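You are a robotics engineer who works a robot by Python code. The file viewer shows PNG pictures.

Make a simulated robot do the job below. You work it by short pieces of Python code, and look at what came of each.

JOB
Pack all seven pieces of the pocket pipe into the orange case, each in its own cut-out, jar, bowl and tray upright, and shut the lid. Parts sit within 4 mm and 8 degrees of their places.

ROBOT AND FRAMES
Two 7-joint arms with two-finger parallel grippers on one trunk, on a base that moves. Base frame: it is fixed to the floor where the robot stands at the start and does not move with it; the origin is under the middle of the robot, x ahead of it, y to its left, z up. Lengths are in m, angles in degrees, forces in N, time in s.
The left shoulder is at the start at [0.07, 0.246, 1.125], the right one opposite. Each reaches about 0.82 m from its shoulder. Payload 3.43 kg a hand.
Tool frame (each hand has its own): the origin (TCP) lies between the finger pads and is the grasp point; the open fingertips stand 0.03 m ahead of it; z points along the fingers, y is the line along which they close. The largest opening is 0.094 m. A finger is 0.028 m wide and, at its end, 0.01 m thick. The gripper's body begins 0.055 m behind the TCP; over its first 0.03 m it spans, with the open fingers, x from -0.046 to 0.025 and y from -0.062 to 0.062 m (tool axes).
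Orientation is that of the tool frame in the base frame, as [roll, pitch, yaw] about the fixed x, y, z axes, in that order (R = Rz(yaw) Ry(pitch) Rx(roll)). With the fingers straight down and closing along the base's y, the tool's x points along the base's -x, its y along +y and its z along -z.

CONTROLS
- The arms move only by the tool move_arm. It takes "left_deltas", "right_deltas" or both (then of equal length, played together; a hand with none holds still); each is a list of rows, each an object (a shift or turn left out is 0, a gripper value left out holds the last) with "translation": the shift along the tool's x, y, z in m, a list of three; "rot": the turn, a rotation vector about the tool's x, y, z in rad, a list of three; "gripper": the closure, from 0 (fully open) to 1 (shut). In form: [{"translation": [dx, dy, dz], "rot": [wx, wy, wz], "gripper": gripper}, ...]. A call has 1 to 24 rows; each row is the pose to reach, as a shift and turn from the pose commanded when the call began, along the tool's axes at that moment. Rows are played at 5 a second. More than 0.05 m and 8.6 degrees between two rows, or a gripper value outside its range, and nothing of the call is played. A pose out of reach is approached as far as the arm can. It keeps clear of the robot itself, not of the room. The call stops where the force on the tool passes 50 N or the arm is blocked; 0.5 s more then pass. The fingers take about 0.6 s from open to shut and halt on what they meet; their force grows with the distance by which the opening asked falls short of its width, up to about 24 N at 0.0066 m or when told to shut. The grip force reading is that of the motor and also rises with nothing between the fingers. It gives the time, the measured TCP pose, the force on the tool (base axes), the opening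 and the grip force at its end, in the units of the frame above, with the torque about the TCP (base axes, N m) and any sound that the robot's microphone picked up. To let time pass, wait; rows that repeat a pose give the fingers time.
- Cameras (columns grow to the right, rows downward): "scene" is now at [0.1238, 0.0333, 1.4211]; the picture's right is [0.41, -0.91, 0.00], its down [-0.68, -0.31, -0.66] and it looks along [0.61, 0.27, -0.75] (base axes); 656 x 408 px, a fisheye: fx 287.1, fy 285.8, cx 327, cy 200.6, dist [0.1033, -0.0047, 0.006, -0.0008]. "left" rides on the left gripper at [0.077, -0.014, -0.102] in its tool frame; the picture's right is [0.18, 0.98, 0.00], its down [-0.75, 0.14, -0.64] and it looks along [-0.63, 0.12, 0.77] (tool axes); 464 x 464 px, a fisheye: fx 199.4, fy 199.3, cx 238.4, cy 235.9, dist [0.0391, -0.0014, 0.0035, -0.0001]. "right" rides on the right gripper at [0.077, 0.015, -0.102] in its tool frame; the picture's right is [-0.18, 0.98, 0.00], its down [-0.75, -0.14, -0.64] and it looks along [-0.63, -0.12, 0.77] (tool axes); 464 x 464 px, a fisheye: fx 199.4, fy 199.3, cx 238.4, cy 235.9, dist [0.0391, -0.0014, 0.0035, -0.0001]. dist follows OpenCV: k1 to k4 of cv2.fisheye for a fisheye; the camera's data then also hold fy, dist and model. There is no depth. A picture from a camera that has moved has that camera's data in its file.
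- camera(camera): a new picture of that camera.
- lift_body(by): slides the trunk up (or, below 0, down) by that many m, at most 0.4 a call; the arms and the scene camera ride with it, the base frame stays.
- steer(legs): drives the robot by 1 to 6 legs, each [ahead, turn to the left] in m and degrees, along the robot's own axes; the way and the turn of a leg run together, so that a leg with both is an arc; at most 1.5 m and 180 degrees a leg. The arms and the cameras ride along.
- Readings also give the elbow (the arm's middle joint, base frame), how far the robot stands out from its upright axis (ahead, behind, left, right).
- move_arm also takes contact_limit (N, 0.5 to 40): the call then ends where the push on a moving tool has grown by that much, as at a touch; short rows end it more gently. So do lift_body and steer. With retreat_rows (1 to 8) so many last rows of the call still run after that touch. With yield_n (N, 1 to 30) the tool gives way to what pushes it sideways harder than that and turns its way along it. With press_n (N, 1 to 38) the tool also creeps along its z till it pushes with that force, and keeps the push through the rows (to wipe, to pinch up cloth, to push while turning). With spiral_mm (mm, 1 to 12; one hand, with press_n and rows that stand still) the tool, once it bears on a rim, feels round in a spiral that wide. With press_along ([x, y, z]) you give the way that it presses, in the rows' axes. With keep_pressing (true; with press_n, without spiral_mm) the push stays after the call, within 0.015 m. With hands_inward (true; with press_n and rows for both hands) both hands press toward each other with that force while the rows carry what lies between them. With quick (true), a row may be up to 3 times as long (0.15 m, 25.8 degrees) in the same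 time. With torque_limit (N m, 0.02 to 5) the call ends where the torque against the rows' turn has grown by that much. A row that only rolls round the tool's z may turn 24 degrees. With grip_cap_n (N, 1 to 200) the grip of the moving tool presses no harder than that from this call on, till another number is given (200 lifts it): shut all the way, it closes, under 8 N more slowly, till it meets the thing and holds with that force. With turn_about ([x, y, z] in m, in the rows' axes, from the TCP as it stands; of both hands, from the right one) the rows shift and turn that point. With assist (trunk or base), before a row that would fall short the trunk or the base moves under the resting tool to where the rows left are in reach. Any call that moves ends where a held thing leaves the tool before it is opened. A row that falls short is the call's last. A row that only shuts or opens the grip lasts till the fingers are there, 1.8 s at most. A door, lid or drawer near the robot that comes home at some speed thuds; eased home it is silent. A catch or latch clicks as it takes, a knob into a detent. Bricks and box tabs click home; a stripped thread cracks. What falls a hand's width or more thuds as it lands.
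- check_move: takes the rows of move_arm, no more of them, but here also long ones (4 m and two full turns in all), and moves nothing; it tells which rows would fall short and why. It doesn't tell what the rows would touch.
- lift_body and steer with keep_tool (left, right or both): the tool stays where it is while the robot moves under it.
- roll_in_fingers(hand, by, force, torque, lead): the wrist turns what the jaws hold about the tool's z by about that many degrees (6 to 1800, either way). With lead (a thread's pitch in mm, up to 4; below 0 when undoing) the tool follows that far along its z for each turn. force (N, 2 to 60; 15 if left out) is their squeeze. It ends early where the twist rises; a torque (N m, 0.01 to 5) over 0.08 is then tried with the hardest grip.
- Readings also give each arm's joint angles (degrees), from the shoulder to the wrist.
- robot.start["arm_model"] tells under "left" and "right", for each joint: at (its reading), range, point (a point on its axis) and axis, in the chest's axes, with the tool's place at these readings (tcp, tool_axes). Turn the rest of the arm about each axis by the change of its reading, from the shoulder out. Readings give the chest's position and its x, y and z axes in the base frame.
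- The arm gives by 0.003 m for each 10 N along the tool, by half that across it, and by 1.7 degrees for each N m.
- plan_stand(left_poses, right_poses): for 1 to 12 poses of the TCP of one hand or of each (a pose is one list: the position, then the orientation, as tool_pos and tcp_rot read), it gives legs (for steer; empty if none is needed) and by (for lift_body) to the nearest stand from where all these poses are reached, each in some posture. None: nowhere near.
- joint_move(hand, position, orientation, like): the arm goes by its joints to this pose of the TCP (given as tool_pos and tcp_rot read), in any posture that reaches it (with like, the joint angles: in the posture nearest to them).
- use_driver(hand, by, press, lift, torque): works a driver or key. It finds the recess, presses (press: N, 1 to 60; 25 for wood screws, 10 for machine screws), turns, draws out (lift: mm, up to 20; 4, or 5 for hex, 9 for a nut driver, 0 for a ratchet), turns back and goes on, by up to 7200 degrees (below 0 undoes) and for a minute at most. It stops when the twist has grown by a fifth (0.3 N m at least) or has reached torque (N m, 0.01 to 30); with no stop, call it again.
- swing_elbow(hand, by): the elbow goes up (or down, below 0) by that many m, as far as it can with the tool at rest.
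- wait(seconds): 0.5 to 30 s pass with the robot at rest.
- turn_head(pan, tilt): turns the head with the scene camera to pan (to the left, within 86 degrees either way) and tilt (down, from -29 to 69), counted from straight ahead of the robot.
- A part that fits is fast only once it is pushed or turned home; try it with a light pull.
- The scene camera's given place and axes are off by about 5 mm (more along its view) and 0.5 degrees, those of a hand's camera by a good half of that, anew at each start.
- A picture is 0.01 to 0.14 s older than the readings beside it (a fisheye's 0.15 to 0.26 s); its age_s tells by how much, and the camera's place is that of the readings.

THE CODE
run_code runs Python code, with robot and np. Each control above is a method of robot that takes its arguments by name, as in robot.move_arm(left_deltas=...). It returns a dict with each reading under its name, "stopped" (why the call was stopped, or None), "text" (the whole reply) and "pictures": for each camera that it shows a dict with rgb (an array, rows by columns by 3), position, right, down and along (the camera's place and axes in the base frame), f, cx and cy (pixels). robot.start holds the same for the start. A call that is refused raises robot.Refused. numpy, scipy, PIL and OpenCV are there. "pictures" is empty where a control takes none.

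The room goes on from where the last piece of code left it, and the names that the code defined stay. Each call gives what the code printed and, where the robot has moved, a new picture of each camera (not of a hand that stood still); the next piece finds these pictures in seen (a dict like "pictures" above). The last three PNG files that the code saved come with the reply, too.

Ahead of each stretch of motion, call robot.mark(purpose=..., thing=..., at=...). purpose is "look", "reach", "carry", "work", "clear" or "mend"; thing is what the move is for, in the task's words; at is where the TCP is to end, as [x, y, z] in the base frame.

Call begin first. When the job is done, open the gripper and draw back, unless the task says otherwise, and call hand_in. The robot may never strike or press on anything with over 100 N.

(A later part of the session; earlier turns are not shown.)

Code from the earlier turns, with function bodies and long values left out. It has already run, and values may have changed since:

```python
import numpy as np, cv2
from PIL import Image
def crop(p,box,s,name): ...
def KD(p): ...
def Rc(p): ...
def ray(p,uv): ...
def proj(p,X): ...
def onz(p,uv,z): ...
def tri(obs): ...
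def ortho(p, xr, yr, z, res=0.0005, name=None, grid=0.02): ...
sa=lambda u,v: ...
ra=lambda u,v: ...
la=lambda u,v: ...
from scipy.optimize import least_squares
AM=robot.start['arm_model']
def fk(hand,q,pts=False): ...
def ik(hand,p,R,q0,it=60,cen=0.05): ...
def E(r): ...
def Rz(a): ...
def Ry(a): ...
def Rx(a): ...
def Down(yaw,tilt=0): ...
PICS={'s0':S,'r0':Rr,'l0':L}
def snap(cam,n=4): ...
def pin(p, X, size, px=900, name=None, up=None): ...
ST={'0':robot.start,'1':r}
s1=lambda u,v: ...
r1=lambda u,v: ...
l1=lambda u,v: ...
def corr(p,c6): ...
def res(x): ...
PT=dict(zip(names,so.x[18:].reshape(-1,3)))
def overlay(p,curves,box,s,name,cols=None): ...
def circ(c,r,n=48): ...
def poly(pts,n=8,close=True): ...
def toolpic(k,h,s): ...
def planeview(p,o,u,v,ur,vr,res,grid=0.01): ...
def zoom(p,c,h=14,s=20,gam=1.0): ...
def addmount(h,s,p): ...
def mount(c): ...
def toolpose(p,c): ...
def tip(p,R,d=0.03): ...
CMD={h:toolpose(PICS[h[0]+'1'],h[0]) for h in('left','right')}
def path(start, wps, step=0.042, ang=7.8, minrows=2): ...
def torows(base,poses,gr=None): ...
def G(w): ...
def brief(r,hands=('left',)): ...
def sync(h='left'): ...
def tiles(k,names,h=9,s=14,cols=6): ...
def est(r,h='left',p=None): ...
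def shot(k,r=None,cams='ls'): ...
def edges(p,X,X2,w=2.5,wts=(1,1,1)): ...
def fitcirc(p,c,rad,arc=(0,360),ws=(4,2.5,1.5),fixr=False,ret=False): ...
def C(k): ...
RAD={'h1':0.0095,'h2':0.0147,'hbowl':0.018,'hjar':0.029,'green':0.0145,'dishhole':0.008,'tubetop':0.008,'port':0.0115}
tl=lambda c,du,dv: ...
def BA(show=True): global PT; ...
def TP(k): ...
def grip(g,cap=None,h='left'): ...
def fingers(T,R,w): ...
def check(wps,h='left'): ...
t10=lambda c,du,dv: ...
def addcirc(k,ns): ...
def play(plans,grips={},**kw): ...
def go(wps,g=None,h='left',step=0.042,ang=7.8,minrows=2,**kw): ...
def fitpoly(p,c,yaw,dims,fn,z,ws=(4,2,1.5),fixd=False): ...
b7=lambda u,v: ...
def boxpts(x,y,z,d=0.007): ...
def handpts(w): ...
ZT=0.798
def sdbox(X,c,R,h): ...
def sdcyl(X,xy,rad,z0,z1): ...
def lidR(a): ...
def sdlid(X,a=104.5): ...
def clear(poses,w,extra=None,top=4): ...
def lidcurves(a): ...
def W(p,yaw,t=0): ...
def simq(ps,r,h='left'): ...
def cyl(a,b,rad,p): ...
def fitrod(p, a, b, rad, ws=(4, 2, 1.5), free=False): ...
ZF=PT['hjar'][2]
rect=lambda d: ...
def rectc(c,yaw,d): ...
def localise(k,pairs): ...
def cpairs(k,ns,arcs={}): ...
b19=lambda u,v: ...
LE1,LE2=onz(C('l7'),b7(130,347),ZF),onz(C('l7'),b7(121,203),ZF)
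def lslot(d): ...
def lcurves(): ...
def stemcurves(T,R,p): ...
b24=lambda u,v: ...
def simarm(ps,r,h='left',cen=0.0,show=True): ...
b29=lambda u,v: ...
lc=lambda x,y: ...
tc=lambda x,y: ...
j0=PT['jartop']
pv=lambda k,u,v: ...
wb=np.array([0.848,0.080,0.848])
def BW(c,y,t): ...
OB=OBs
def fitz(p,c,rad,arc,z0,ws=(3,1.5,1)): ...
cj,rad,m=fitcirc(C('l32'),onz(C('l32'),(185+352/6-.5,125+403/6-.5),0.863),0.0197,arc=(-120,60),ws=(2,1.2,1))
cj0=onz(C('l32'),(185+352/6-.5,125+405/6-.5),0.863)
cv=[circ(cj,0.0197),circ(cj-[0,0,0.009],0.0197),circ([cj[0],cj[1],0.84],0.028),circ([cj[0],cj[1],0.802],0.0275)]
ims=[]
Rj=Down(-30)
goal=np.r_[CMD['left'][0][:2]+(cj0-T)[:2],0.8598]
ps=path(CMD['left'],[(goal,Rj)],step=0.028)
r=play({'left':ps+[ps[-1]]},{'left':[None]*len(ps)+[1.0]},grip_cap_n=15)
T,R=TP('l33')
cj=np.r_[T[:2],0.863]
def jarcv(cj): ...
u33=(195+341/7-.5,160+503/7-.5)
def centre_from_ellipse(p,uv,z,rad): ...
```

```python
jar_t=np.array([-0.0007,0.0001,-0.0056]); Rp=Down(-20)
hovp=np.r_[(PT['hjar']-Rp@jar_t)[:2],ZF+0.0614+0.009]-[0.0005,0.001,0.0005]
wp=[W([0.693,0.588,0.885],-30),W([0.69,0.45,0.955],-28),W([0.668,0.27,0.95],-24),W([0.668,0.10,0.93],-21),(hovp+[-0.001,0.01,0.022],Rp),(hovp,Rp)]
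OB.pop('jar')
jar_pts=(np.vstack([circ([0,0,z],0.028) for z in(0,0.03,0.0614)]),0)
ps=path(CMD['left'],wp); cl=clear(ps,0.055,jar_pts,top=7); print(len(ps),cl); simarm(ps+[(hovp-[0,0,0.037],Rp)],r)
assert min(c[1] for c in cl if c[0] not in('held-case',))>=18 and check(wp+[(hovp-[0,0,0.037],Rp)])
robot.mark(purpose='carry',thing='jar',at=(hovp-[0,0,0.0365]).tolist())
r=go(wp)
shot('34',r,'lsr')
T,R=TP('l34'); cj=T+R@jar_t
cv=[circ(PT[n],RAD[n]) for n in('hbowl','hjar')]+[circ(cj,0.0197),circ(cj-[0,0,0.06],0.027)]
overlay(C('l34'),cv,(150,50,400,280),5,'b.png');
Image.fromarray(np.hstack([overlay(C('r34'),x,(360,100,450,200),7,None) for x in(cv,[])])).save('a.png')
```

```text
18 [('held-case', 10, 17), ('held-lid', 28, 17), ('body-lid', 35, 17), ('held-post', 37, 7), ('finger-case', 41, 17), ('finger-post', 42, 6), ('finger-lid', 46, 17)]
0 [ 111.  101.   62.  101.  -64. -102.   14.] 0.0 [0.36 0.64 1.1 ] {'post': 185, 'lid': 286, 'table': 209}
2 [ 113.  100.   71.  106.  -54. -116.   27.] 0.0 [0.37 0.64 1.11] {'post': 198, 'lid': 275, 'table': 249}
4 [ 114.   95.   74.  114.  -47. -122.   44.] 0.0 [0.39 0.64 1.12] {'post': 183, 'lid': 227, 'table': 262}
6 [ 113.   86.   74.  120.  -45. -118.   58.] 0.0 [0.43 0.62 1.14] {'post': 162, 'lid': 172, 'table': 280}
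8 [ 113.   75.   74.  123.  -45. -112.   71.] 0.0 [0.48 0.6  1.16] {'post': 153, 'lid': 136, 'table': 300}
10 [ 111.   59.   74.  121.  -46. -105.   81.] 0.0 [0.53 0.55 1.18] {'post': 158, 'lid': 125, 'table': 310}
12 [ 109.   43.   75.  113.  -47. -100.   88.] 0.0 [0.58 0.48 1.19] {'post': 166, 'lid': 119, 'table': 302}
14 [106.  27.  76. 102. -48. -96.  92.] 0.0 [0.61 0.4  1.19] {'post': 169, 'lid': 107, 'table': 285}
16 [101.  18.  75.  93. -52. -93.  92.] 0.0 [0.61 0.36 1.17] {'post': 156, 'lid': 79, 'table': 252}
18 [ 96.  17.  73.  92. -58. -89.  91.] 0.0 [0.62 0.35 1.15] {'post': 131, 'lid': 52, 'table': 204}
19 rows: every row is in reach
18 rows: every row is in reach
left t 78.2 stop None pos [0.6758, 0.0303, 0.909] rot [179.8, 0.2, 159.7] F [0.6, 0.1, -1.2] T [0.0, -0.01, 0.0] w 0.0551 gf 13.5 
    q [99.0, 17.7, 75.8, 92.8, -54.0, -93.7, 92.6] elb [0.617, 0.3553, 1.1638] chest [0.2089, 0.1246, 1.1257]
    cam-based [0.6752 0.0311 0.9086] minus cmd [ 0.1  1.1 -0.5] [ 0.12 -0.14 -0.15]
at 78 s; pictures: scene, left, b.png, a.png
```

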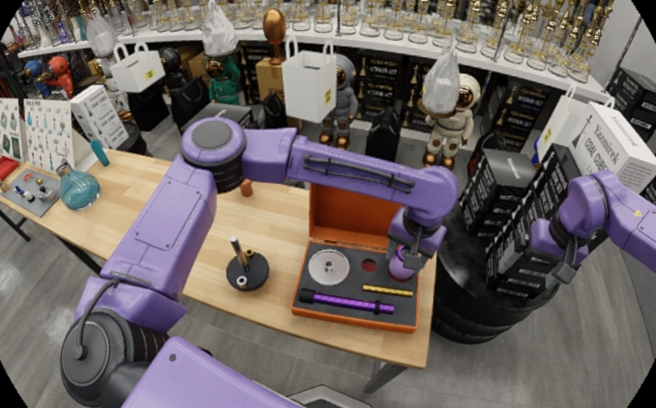

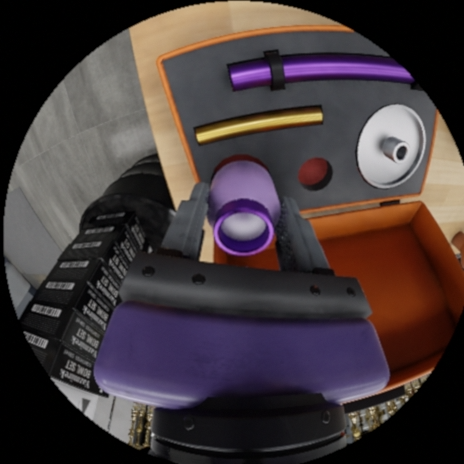

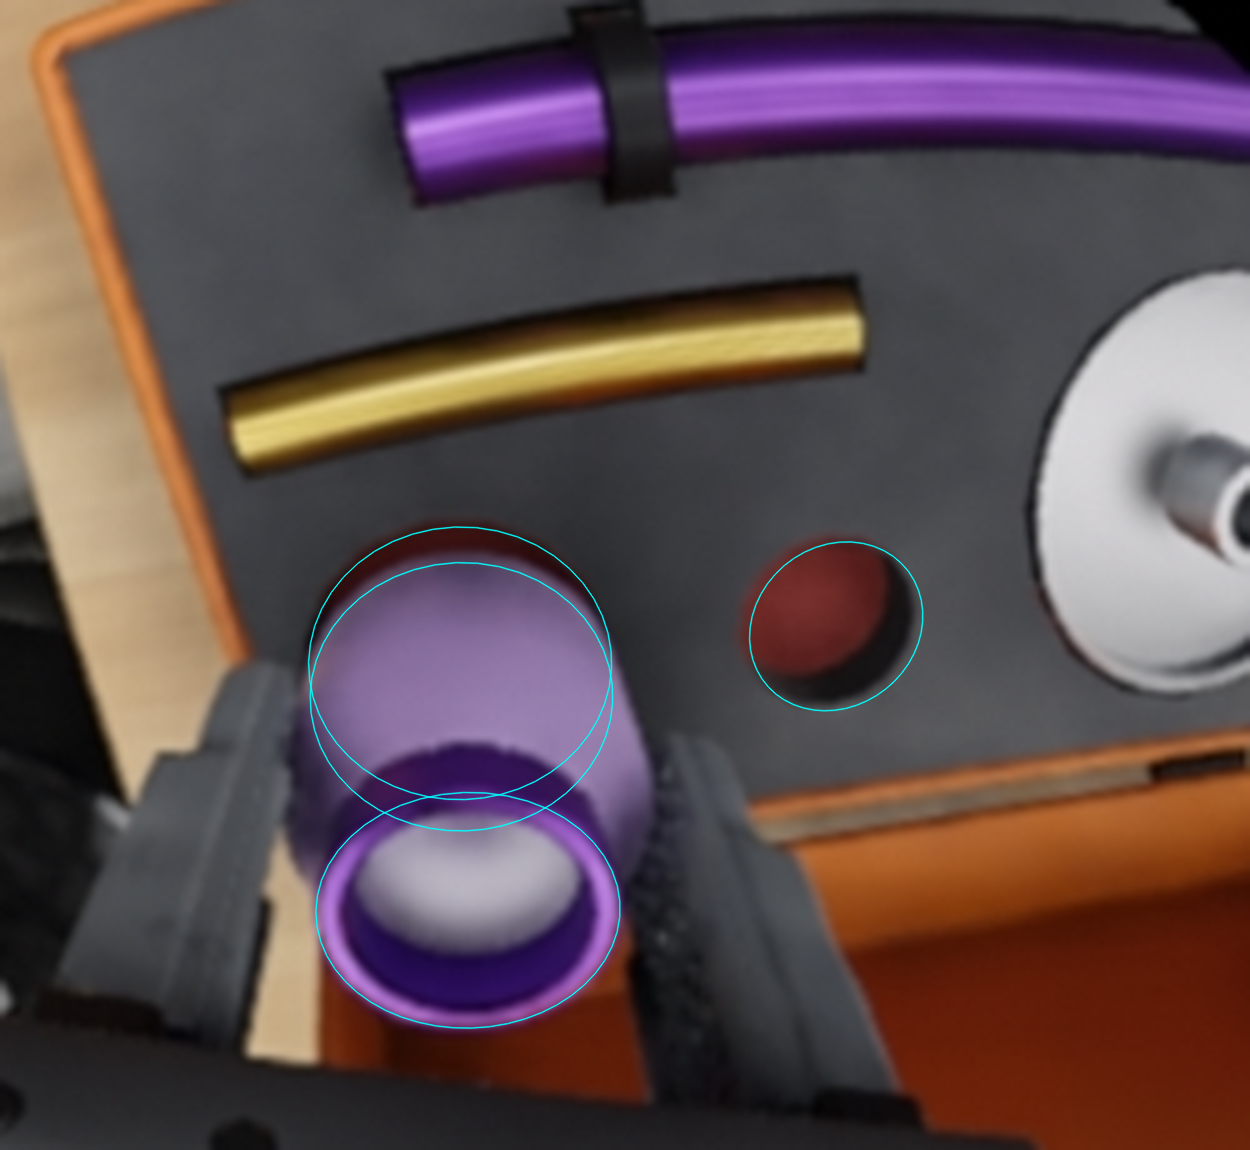

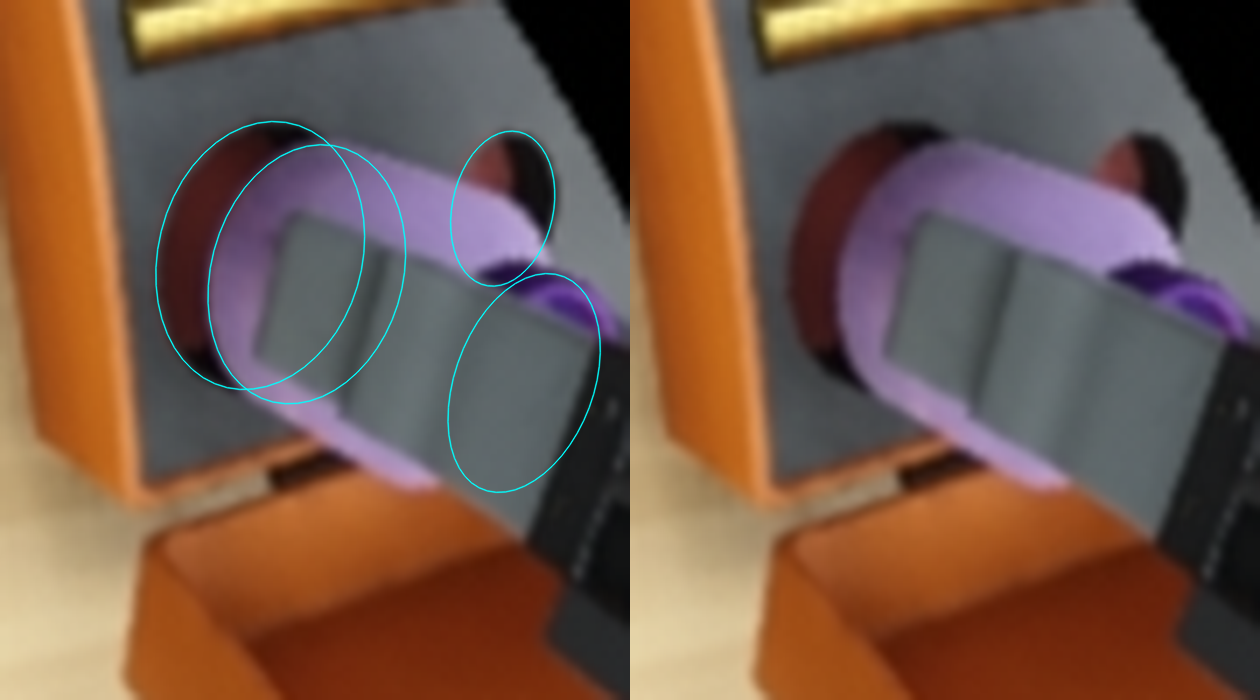

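```python
b34=lambda u,v:(150+(u+.5)/5-.5,50+(v+.5)/5-.5)
pairs=cpairs('l34',['hbowl'])+[(tc(-.0089,-.0557),b34(216,387)),(tc(.0089,-.0557),b34(243,481)),(tc(-.0089,.0557),b34(858,273)),(tc(.0089,.0557),b34(866,372)),(LE2,b34(382,71))]
localise('l34',pairs)
T,R=TP('l34'); err=T+R@[jar_t[0],jar_t[1],0.0614]-PT['hjar']; print(err)
assert np.linalg.norm(err[:2])<0.003
p0=CMD['left'][0]; d=np.r_[-err[:2],0]+[0.0002,0,0]; dz=err[2]+0.0275+0.0003; goal=p0+d-[0,0,dz]
robot.mark(purpose='carry',thing='jar',at=goal.tolist())
r=play({'left':[(p0+d-[0,0,0.006],Rp),(p0+d-[0,0,0.018],Rp),(p0+d-[0,0,0.031],Rp),(goal,Rp)]},contact_limit=5)
shot('35',r,'lsr'); print(goal,est(r)[2])
Image.fromarray(np.hstack([overlay(C('r35'),[],(360,100,450,200),7,None),overlay(C('l35'),[],(195,145,295,245),7,None)])).save('a.png')
```

```text
hbowl [0.6759 0.1031 0.8392] 0.0177 0.1
loc l34 [ 1.1  0.8 -1.9] [-0.08 -0.08  0.11] res [ 0.1  0.3 -0.5  0.1  0.1  0.1 -0.1 -0.2 -0.3 -0.1  0.7 -0.2]
[-0.0004  0.0012  0.0101]
left t 79.6 stop stopped in row 3 (left hand): the force on the tool changed by as much as was asked; the commanded pose now lies on the row's line, as far along as the tool got pos [0.6759, 0.0301, 0.897] rot [179.8, 0.2, 159.7] F [0.0, 0.8, -2.3] T [0.01, 0.05, 0.01] w 0.0551 gf 14.6 
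    q [96.6, 17.5, 76.2, 92.3, -56.4, -93.2, 92.6] elb [0.6134, 0.355, 1.155] chest [0.208, 0.1243, 1.1282]
    cam-based [0.6758 0.0306 0.8964] minus cmd [-0.   1.8 25.3] [ 0.04 -0.16 -0.06]
time: 79.6
left_tool_pos: [0.6759, 0.0301, 0.897]
left_tcp_rot: [179.8, 0.2, 159.7]
left_force: [0.0, 0.8, -2.3]
left_torque: [0.01, 0.05, 0.01]
left_width: 0.0551
left_grasp_force: 14.6
left_joint angles: [96.6, 17.5, 76.2, 92.3, -56.4, -93.2, 92.6]
left_elbow: [0.6134, 0.355, 1.155]
right_tool_pos: [0.6404, -0.2009, 0.9911]
right_tcp_rot: [179.9, 0.0, 168.5]
right_force: [-0.1, -0.5, 0.0]
right_
NOTE stopped in row 3 (left hand) the force on the tool changed by as much as was asked; the commanded pose now lies on the row's line, as far along as the tool got
[0.6758 0.0288 0.8712] (array([0.6758, 0.0306, 0.8964]), array([0.6759, 0.0301, 0.897 ]), array([0.6745, 0.029 , 0.8976]))
at 80 s; pictures: scene, left, a.png
```

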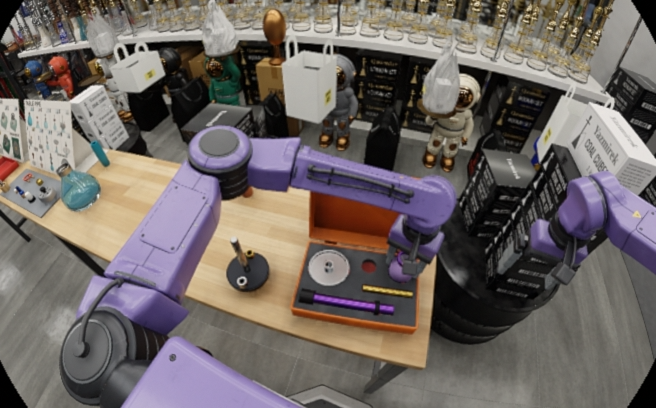

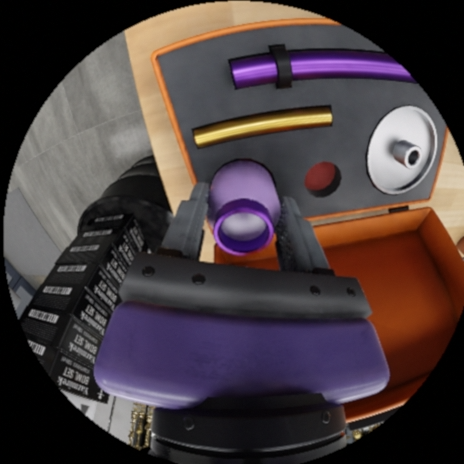

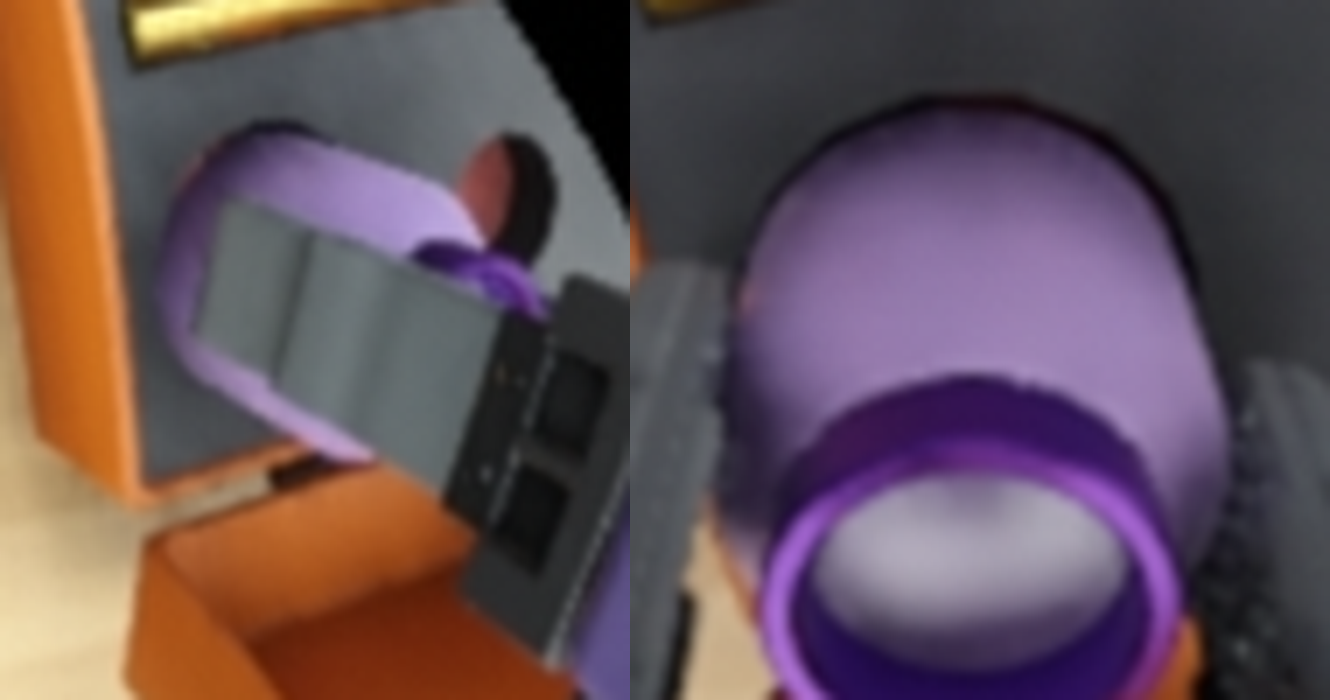

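```python
localise('l35',cpairs('l35',['hbowl']))
T,R=TP('l35'); print(T,T+R@[jar_t[0],jar_t[1],0.0614]-PT['hjar'])
ims=[]
for k in('l34','l35'):
    Tk,Rk=TP(k); cj=Tk+Rk@jar_t
    ims.append(overlay(C(k),[circ(PT['hjar'],0.029),circ(cj,0.0197),circ(cj-[0,0,0.062],0.0275)],(200,148,290,262),8,None))
Image.fromarray(np.hstack(ims)).save('b.png')
cv=[circ(PT['hjar'],0.029),circ(cj,0.0197),circ(cj-[0,0,0.062],0.0275),circ(cj-[0,0,0.025],0.0275)]
Image.fromarray(np.hstack([overlay(C('r35'),x,(375,108,450,178),10,None) for x in(cv,[])])).save('a.png')
Image.fromarray(np.hstack([overlay(C(k),[],(200,148,290,262),8,None) for k in('l34','l35')])).save('c.png')
```

```text
hbowl [0.6769 0.1058 0.8392] 0.0181 0.1
loc l35 [-1.   0.2 -0.4] [-0.05 -0.05  0.12] res [-0.  0.]
[0.6756 0.0295 0.897 ] [ 0.0002 -0.0014 -0.0036]
at 80 s; pictures: b.png, a.png, c.png
```

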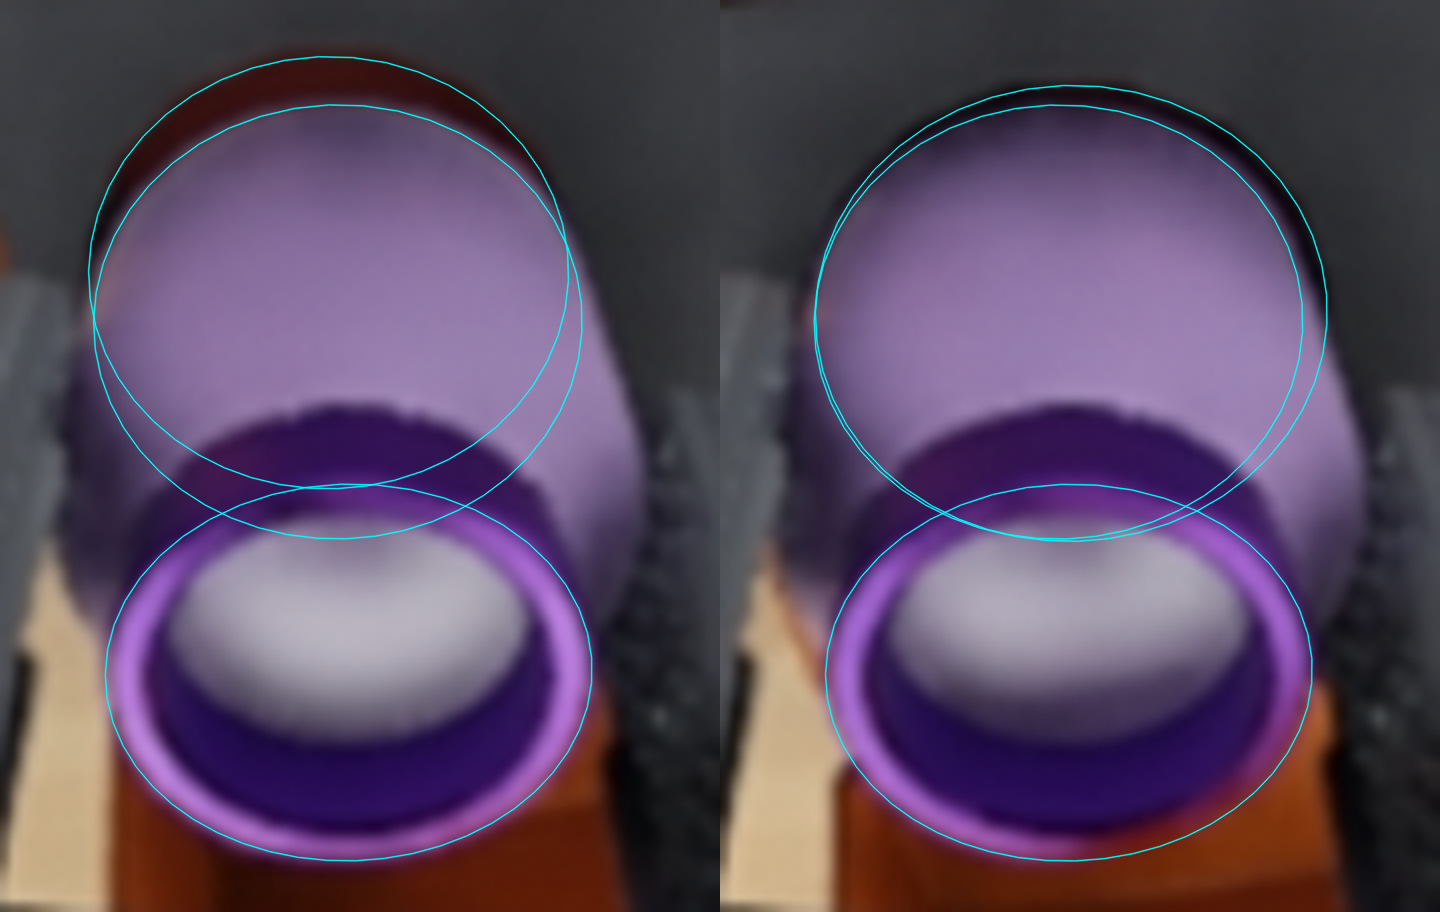

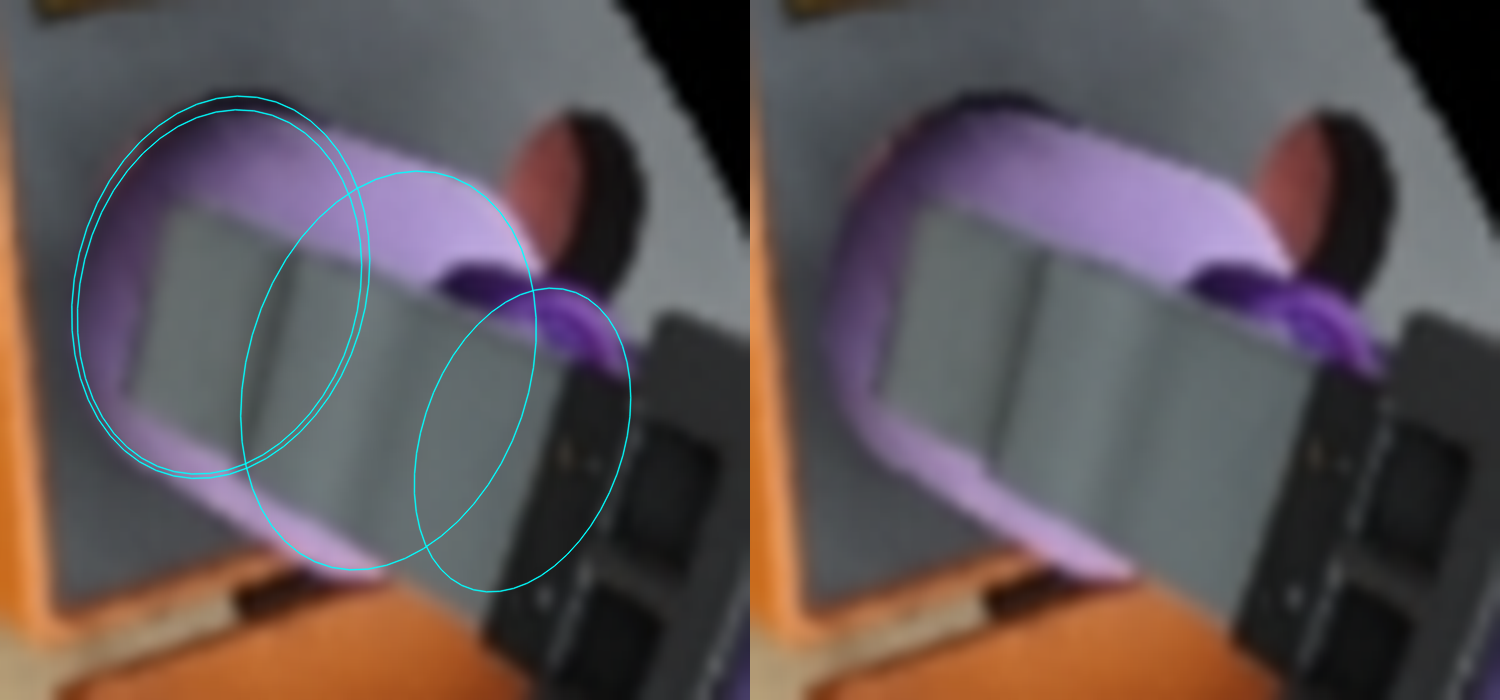

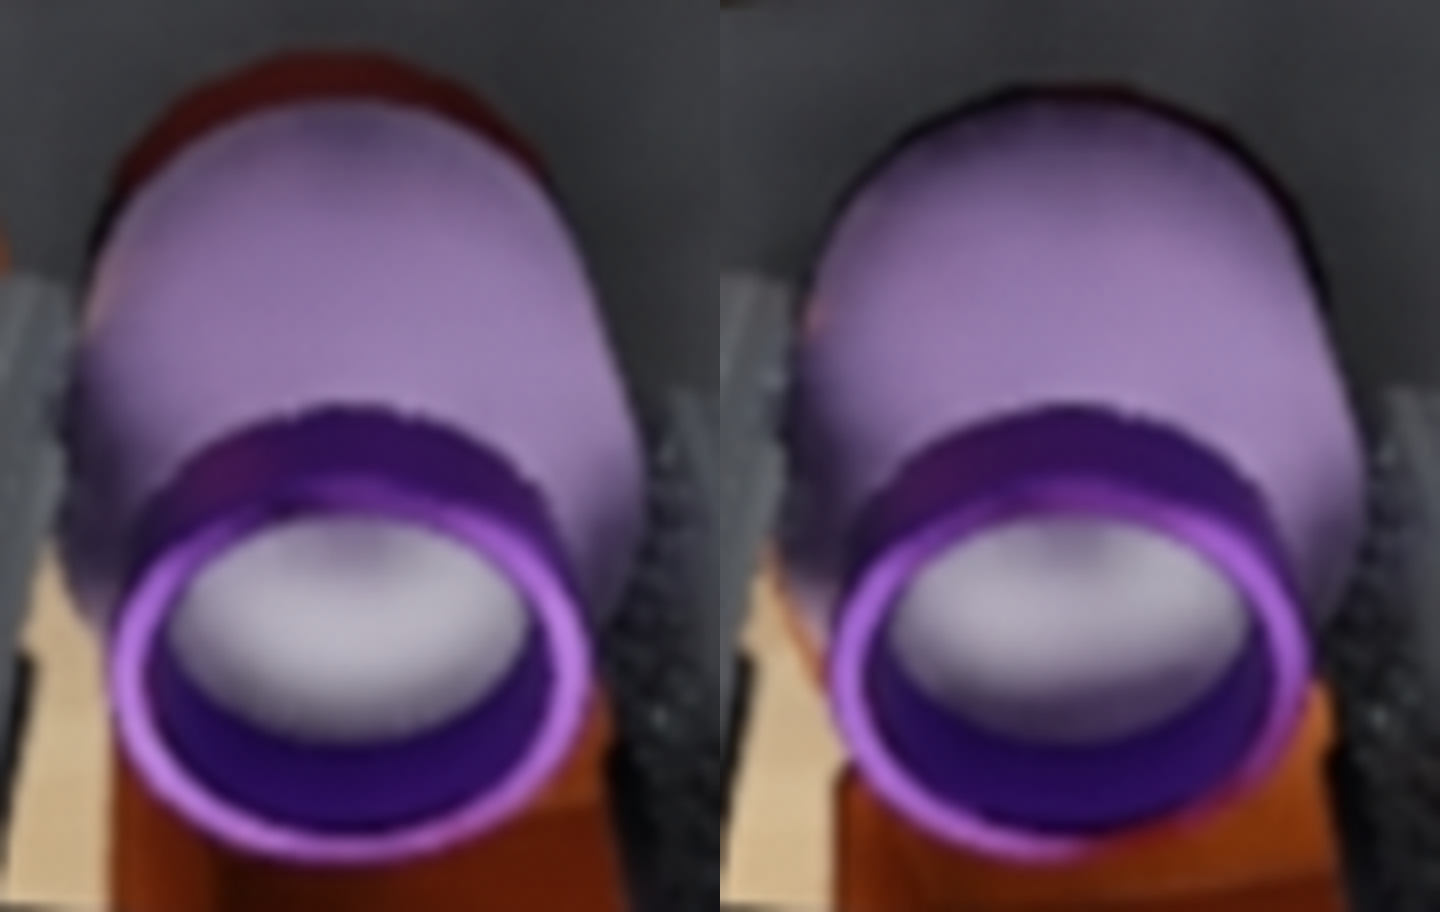

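```python
CMD['left']=(np.r_[goal[:2],0.8970],Rp)
p0=CMD['left'][0]; d=np.array([-0.0002,0.0013,0]); goal=p0+d-[0,0,0.0242]
robot.mark(purpose='carry',thing='jar',at=goal.tolist())
r=play({'left':[(p0+d,Rp),(p0+d-[0,0,0.006],Rp),(p0+d-[0,0,0.016],Rp),(p0+d-[0,0,0.021],Rp),(goal,Rp)]},contact_limit=5)
shot('36',r,'lsr'); print(goal,est(r)[2])
localise('l36',cpairs('l36',['hbowl']))
T,R=TP('l36'); print(T,T+R@[jar_t[0],jar_t[1],0.0614]-PT['hjar'])
Image.fromarray(np.hstack([overlay(C('r36'),[],(360,100,450,200),7,None),overlay(C('l36'),[],(195,160,295,260),7,None)])).save('a.png')
```

```text
left t 81.2 stop None pos [0.676, 0.0307, 0.873] rot [179.8, 0.2, 159.7] F [0.5, 0.1, -1.6] T [0.02, 0.05, 0.01] w 0.0551 gf 13.6 
    q [94.7, 17.0, 74.5, 91.6, -59.3, -90.4, 91.5] elb [0.6198, 0.3507, 1.1417] chest [0.2083, 0.1242, 1.1283]
    cam-based [0.676  0.0313 0.8728] minus cmd [0.4 1.1 0. ] [ 0.14 -0.18 -0.15]
[0.6756 0.0301 0.8728] (array([0.676 , 0.0313, 0.8728]), array([0.676 , 0.0307, 0.873 ]), array([0.6752, 0.0297, 0.8738]))
hbowl [0.6761 0.1056 0.8392] 0.0178 0.1
loc l36 [-0.8  0.9 -0.2] [-0.06 -0.05  0.06] res [-0.  0.]
[0.6765 0.0303 0.8736] [ 0.0011 -0.0006 -0.027 ]
at 81 s; pictures: scene, left, a.png
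```

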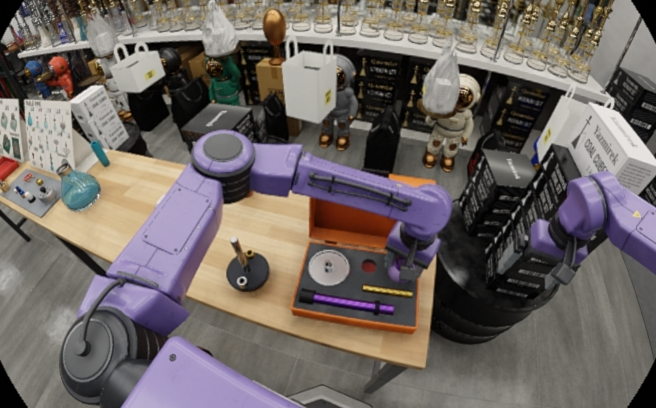

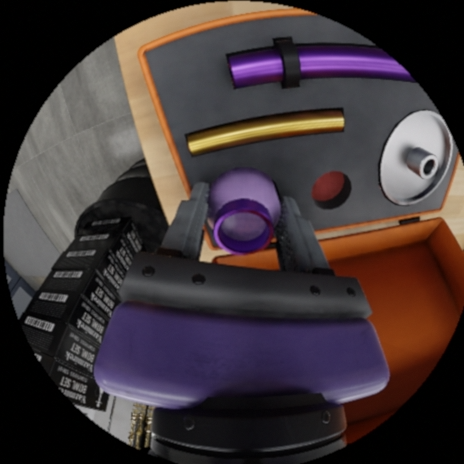

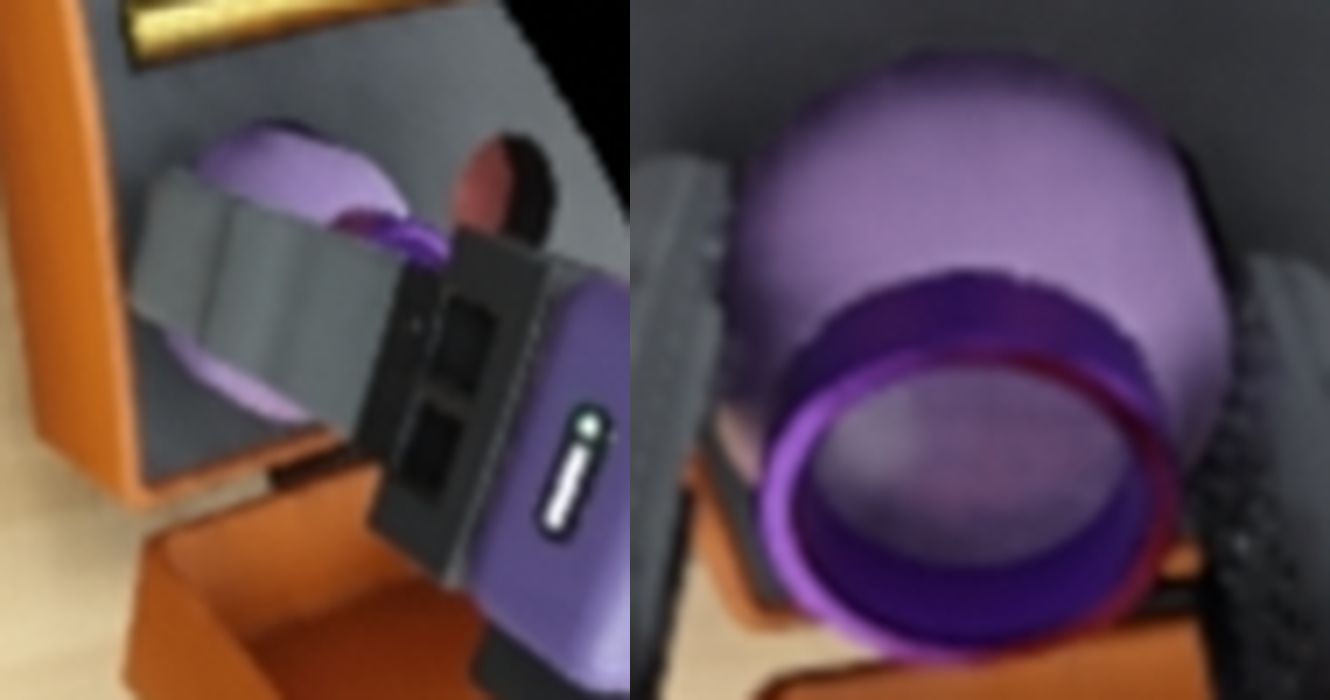

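```python
robot.mark(purpose='clear',thing='jar',at=CMD['left'][0].tolist())
r=grip(G(0.068))
shot('37',r,'lsr')
Image.fromarray(np.hstack([overlay(C(k),[],(195,160,295,260),7,None) for k in('l36','l37')])).save('a.png')
OB['stack']=lambda X:sdbox(X,np.array([1.07,-0.48,0.9]),np.eye(3),np.array([0.23,0.13,0.4]))
OB['jar']=lambda X:np.min([sdcyl(X,PT['hjar'][:2],0.028,ZT,0.858),sdcyl(X,PT['hjar'][:2],0.025,ZT,0.866),sdcyl(X,PT['hjar'][:2],0.02,ZT,0.8785)],0)
wl=[W([0.674,0.032,0.89],-20),W([0.655,0.10,0.96],-20),W([0.645,0.26,1.02],-20)]
pl=path(CMD['left'],wl); print(len(pl),clear(pl,0.068,top=5)); check(wl)
wr=[W([0.735,-0.15,0.95],-32,-20)]
pr=path(CMD['right'],wr,minrows=len(pl)); print(len(pr),clear(pr,0.094,top=3)); check(wr,'right')
q=simarm(pr,r,'right',show=False); print(q)
def fake(q,hd,dz=0): return {'right_joint angles':q,'chest axes':Rz(hd).T,'chest position':np.array([0.208,0.125,1.128+dz])}
for hd in np.linspace(-11.6,25,8): q=simarm(pr[-1:],fake(q,hd),'right',show=False)
print(q); q25=q
YB,TB=-51,-50
gB=BW(wb,YB,TB)
wb_path=[W([0.815,-0.085,0.925],-48,-38),W([0.858,0.01,0.892],-54,-48),(gB[0]+Rz(YB)@[0.016,0,0.024],gB[1])]
ps=path(pr[-1],wb_path); print(len(ps),clear(ps,0.068,top=6)); simarm(ps+[gB],fake(q,25),'right'); print(clear([gB],0.068))
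for y in(-90,-100,-110,-120): print(y,clear([BW(np.r_[PT['hbowl'][:2],0.8732],y,TB)],0.058))
```

```text
left t 81.8 stop None pos [0.6755, 0.0311, 0.8736] rot [179.8, 0.2, 159.7] F [-0.5, 0.1, -0.3] T [0.02, 0.01, 0.04] w 0.0683 gf 0.1 
    q [94.8, 17.0, 74.5, 91.6, -59.2, -90.4, 91.5] elb [0.6157, 0.3537, 1.1436] chest [0.2082, 0.1242, 1.1283]
    cam-based [0.6764 0.031  0.8737] minus cmd [0.9 0.8 0.9] [ 0.11 -0.19 -0.35]
NOTE left_mean force [-0.34, 0.03, -0.24]
NOTE right_mean force [0.03, 0.09, 0.07]
10 [('finger-jar', 6, 0), ('finger-case', 21, 0), ('finger-lid', 31, 0), ('body-lid', 35, 0), ('wrist-lid', 54, 0)]
10 rows: every row is in reach
10 [('finger-lid', 85, 9), ('body-lid', 95, 9), ('wrist-stack', 99, 9)]
6 rows: every row is in reach
[ 111.0291   19.7745   53.0355   57.8755  101.6912  111.239  -169.2675]
[ 155.7397  101.4396   36.6506  101.6983   41.6224  147.0064 -171.5507]
10 [('finger-wbowl', 12, 9), ('finger-lid', 20, 6), ('cam-lid', 28, 9), ('body-lid', 31, 8), ('neck-lid', 71, 9), ('wrist-lid', 78, 9)]
0 [ 161.   98.   29.   98.   49.  142. -167.] 0.0 [ 0.51 -0.32  1.09] {'post': 571, 'lid': 173, 'table': 235}
2 [ 145.   73.   20.   80.  100.  111. -156.] 0.0 [ 0.56 -0.28  1.19] {'post': 582, 'lid': 167, 'table': 263}
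4 [ 120.   60.   31.   63.  122.  109. -157.] 0.0 [ 0.61 -0.22  1.18] {'post': 556, 'lid': 143, 'table': 221}
6 [ 104.   49.   38.   51.  135.  108. -156.] 0.0 [ 0.65 -0.17  1.16] {'post': 506, 'lid': 90, 'table': 178}
8 [  99.   43.   41.   48.  139.  106. -156.] 0.0 [ 0.66 -0.14  1.14] {'post': 468, 'lid': 46, 'table': 153}
10 [  96.   42.   42.   50.  141.  101. -154.] 0.0 [ 0.66 -0.13  1.13] {'post': 449, 'lid': 19, 'table': 124}
[('finger-wbowl', 7, 0), ('cam-lid', 14, 0), ('finger-lid', 20, 0), ('body-lid', 28, 0)]
-90 [('body-jar', 7, 0), ('body-lid', 14, 0), ('finger-lid', 17, 0), ('finger-case', 18, 0)]
-100 [('body-jar', 7, 0), ('finger-lid', 18, 0), ('finger-case', 18, 0), ('finger-jar', 20, 0)]
-110 [('body-jar', 7, 0), ('finger-jar', 15, 0), ('finger-case', 18, 0), ('finger-lid', 19, 0)]
-120 [('body-jar', 7, 0), ('finger-jar', 11, 0), ('finger-case', 18, 0), ('finger-lid', 22, 0)]
at 82 s; pictures: scene, left, a.png
```

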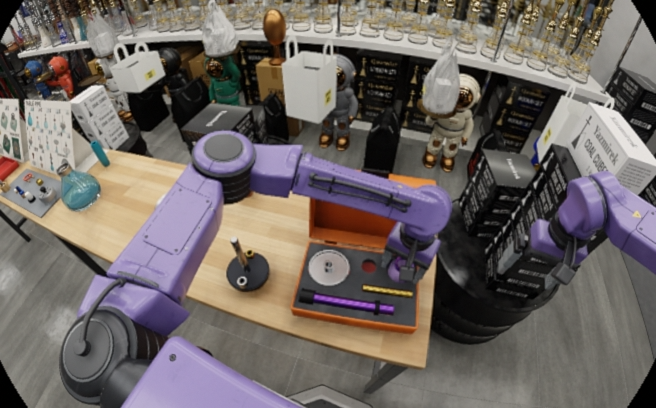

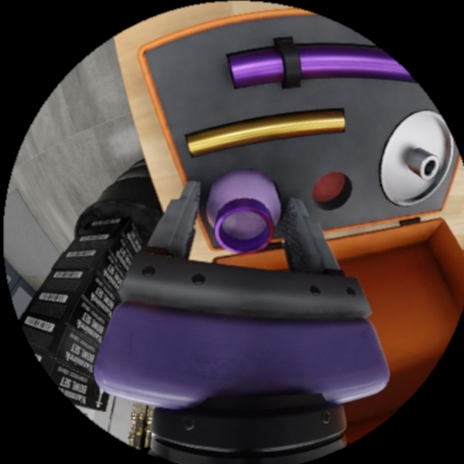

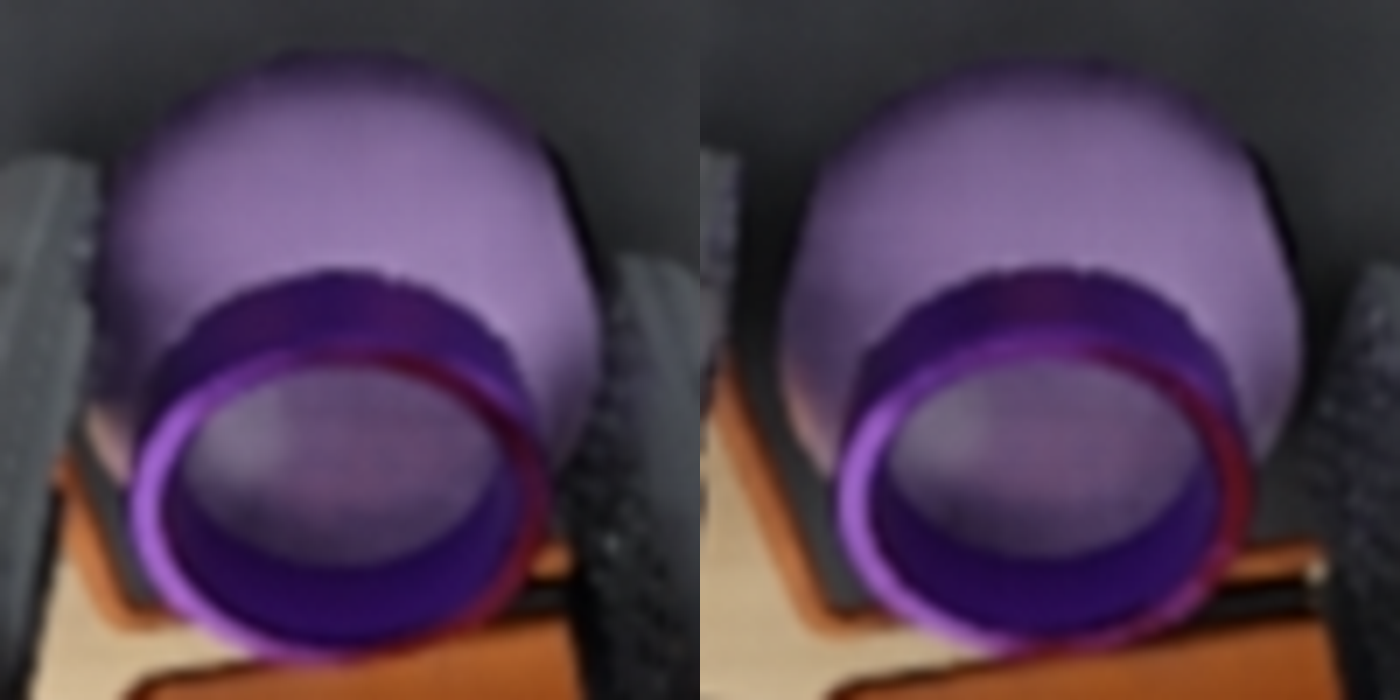

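```python
def scan(P_,hd,dz=0,h='right',n=40,seed=0,top=14,sign=None):
    rng=np.random.default_rng(seed); ch=np.array([0.208,0.125,1.128+dz]); out=[]; rg=np.array(AM[h]['range'])
    for i in range(n):
        q0=rng.uniform([60,0,-40,30,-150,-130,-160],[160,110,110,120,150,130,160])
        q,e,m=ik(h,Rz(-hd)@(P_[0]-ch),Rz(-hd)@P_[1],q0,it=40,cen=0)
        if e<1e-4:
            el=Rz(hd)@fk(h,q,True)[2][3][0]+ch; X=np.linspace(el,P_[0]-0.19*P_[1][:,2],20)
            out.append((np.sign(q[5]),el[2],q,el,m,sdlid(X).min()-0.06))
    out.sort(key=lambda o:(o[0],o[1])); last=None
    for o in out:
        if last is None or o[0]!=last[0] or np.linalg.norm(o[3]-last[3])>0.025: print('  ',o[2].round(0),o[3].round(2),round(o[4]),round(o[5]*1000)); last=o
print('grasp'); scan(gB,25,n=70)
pB=BW(np.r_[PT['hbowl'][:2],0.8732],-100,TB)
print('put'); scan(pB,25,n=50)
```

```text
grasp
   [  52.   40.  144.   50.  -33. -131.  125.] [ 0.63 -0.14  1.  ] 3 13
   [  68.   48.  104.   50.  -14. -113.  110.] [ 0.64 -0.16  1.05] 43 19
   [  87.   46.   63.   50.    9. -103.   96.] [ 0.65 -0.15  1.1 ] 48 20
   [  95.   42.   44.   50.   22. -101.   89.] [ 0.66 -0.13  1.13] 48 19
   [ 100.   37.   27.   50.   37. -101.   83.] [ 0.66 -0.11  1.14] 48 16
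   [  98.    8.  -34.   50.  111. -123.   75.] [0.66 0.   1.14] 31 -10
   [ 100.   36.   26.   50.   38. -101.   83.] [ 0.66 -0.11  1.15] 48 16
   [ 103.   30.   12.   50.   53. -103.   78.] [ 0.66 -0.09  1.16] 48 12
   [ 103.   20.  -10.   50.   78. -109.   73.] [ 0.66 -0.05  1.16] 43 4
   [  52.   40.  143.   50.   53.  130. -149.] [ 0.63 -0.14  1.  ] 4 13
   [  71.   48.   97.   50.   98.  111. -145.] [ 0.64 -0.16  1.06] 27 20
   [  82.   48.   74.   50.  115.  105. -147.] [ 0.65 -0.16  1.09] 25 21
   [  91.   45.   55.   50.  131.  102. -150.] [ 0.66 -0.14  1.11] 22 20
   [  92.    1.  -51.   50. -144.  135.  160.] [0.65 0.03 1.12] 12 -22
   [  94.   43.   46.   50.  138.  101. -153.] [ 0.66 -0.14  1.12] 19 19
   [ 102.   33.   18.   50.  163.  102. -163.] [ 0.66 -0.1   1.15] 1 14
put
   [143. 109.  17. 134. -81. -47. 162.] [ 0.47 -0.33  1.04] 10 69
   [122.  99.  35. 134. -78. -35. 159.] [ 0.49 -0.33  1.09] 10 69
   [ 87.  95.  69. 134. -76. -29. 157.] [ 0.5  -0.33  1.12] 10 69
   [ 24.  96. 129. 134. -72. -23. 153.] [ 0.51 -0.33  1.14] 10 69
   [164.  69. -16. 134. -30.  -8. 112.] [ 0.54 -0.29  1.21] 6 69
   [159.  61. -14. 134.  38.  -8.  47.] [ 0.55 -0.27  1.24] 10 69
   [155.  50. -13. 134.  75. -17.  20.] [ 0.56 -0.23  1.28] 10 69
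   [152.  41. -13. 134.  89. -27.  16.] [ 0.57 -0.19  1.3 ] 10 69
   [141.   7. -19. 134. 117. -64.  28.] [ 0.58 -0.03  1.33] 10 69
   [144.  15. -17. 134. 111. -55.  23.] [ 0.58 -0.07  1.34] 10 69
   [158. 141.  13. 134.  49.  82. -60.] [ 0.4  -0.26  0.91] 6 69
   [133. 102.  25. 134.  81.  38. -39.] [ 0.48 -0.33  1.08] 10 69
   [104.  96.  52. 134.  87.  31. -38.] [ 0.5  -0.33  1.11] 10 69
   [ 160.   63.  -14.  134. -164.    7. -119.] [ 0.55 -0.28  1.24] 0 69
   [128. -23. -29. 134. -96.  99. 169.] [0.54 0.12 1.28] 0 69
   [ 154.   48.  -13.  134. -110.   20. -172.] [ 0.57 -0.22  1.29] 0 69
at 82 s; pictures: none, as the robot has not moved
```

```python
wr=[W([0.72,-0.135,0.93],-62,-25)]
pr=path(CMD['right'],wr,minrows=len(pl)); print(len(pr),clear(pr,0.094,top=3)); check(wr,'right')
def mutual(pa,pb,wa,wb_):
    A=handpts(wa);B=handpts(wb_); from scipy.spatial import cKDTree as KD_
    n=max(len(pa),len(pb)); o=[]
    for i in range(n):
        (Ta,Ra),(Tb,Rb)=pa[min(i,len(pa)-1)],pb[min(i,len(pb)-1)]
        o.append(round(1000*min(KD_(Xa@Ra.T+Ta).query(Xb@Rb.T+Tb)[0].min()-ra-rb for Xa,ra in A.values() for Xb,rb in B.values())))
    return o
print(mutual(pl,pr,0.068,0.09))
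q=simarm(pr,r,'right',show=False); print(q)
for hd in np.linspace(-11.6,25,8): q=simarm(pr[-1:],fake(q,hd),'right',show=False)
print(q)
wb_path=[W([0.815,-0.085,0.915],-60,-38),W([0.858,0.01,0.89],-56,-48),(gB[0]+Rz(YB)@[0.016,0,0.024],gB[1])]
ps=path(pr[-1],wb_path); print(len(ps),clear(ps,0.068,top=6)); simarm(ps+[gB],fake(q,25),'right')
# left hand riding along during the turn
ch=np.array([0.208,0.125,0]); ride=[(Rz(a)@(pl[-1][0]-ch)+ch,Rz(a)@pl[-1][1]) for a in np.linspace(0,37,12)]; print(clear(ride,0.068))
```

```text
10 [('wrist-stack', 87, 9), ('finger-lid', 89, 9), ('body-lid', 109, 8)]
10 rows: every row is in reach
[102, 100, 109, 137, 175, 205, 234, 261, 281, 291]
[ 109.0534   31.2974   58.3982   70.9816  108.8557   96.404  -131.6602]
[ 138.1952  110.1946   53.0019  108.1848   58.0006  128.5478 -131.4201]
10 [('finger-wbowl', 12, 9), ('finger-lid', 20, 6), ('cam-lid', 28, 9), ('body-lid', 30, 8), ('wrist-stack', 69, 1), ('neck-lid', 71, 9)]
0 [ 141.  107.   49.  104.   62.  126. -131.] 0.0 [ 0.47 -0.34  1.07] {'post': 577, 'lid': 178, 'table': 208}
2 [ 146.   85.   26.   85.   95.  106. -134.] 0.0 [ 0.54 -0.31  1.14] {'post': 588, 'lid': 171, 'table': 244}
4 [ 121.   62.   30.   66.  127.  101. -147.] 0.0 [ 0.61 -0.24  1.18] {'post': 560, 'lid': 142, 'table': 211}
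6 [ 105.   50.   37.   53.  137.  105. -154.] 0.0 [ 0.64 -0.17  1.16] {'post': 507, 'lid': 88, 'table': 175}
8 [  99.   43.   40.   48.  140.  106. -156.] 0.0 [ 0.66 -0.14  1.14] {'post': 467, 'lid': 45, 'table': 153}
10 [  96.   41.   41.   50.  142.  101. -154.] 0.0 [ 0.66 -0.13  1.13] {'post': 449, 'lid': 19, 'table': 124}
[('finger-post', 64, 3), ('finger-lid', 99, 0), ('body-lid', 114, 0), ('body-post', 149, 3)]
at 82 s; pictures: scene
```

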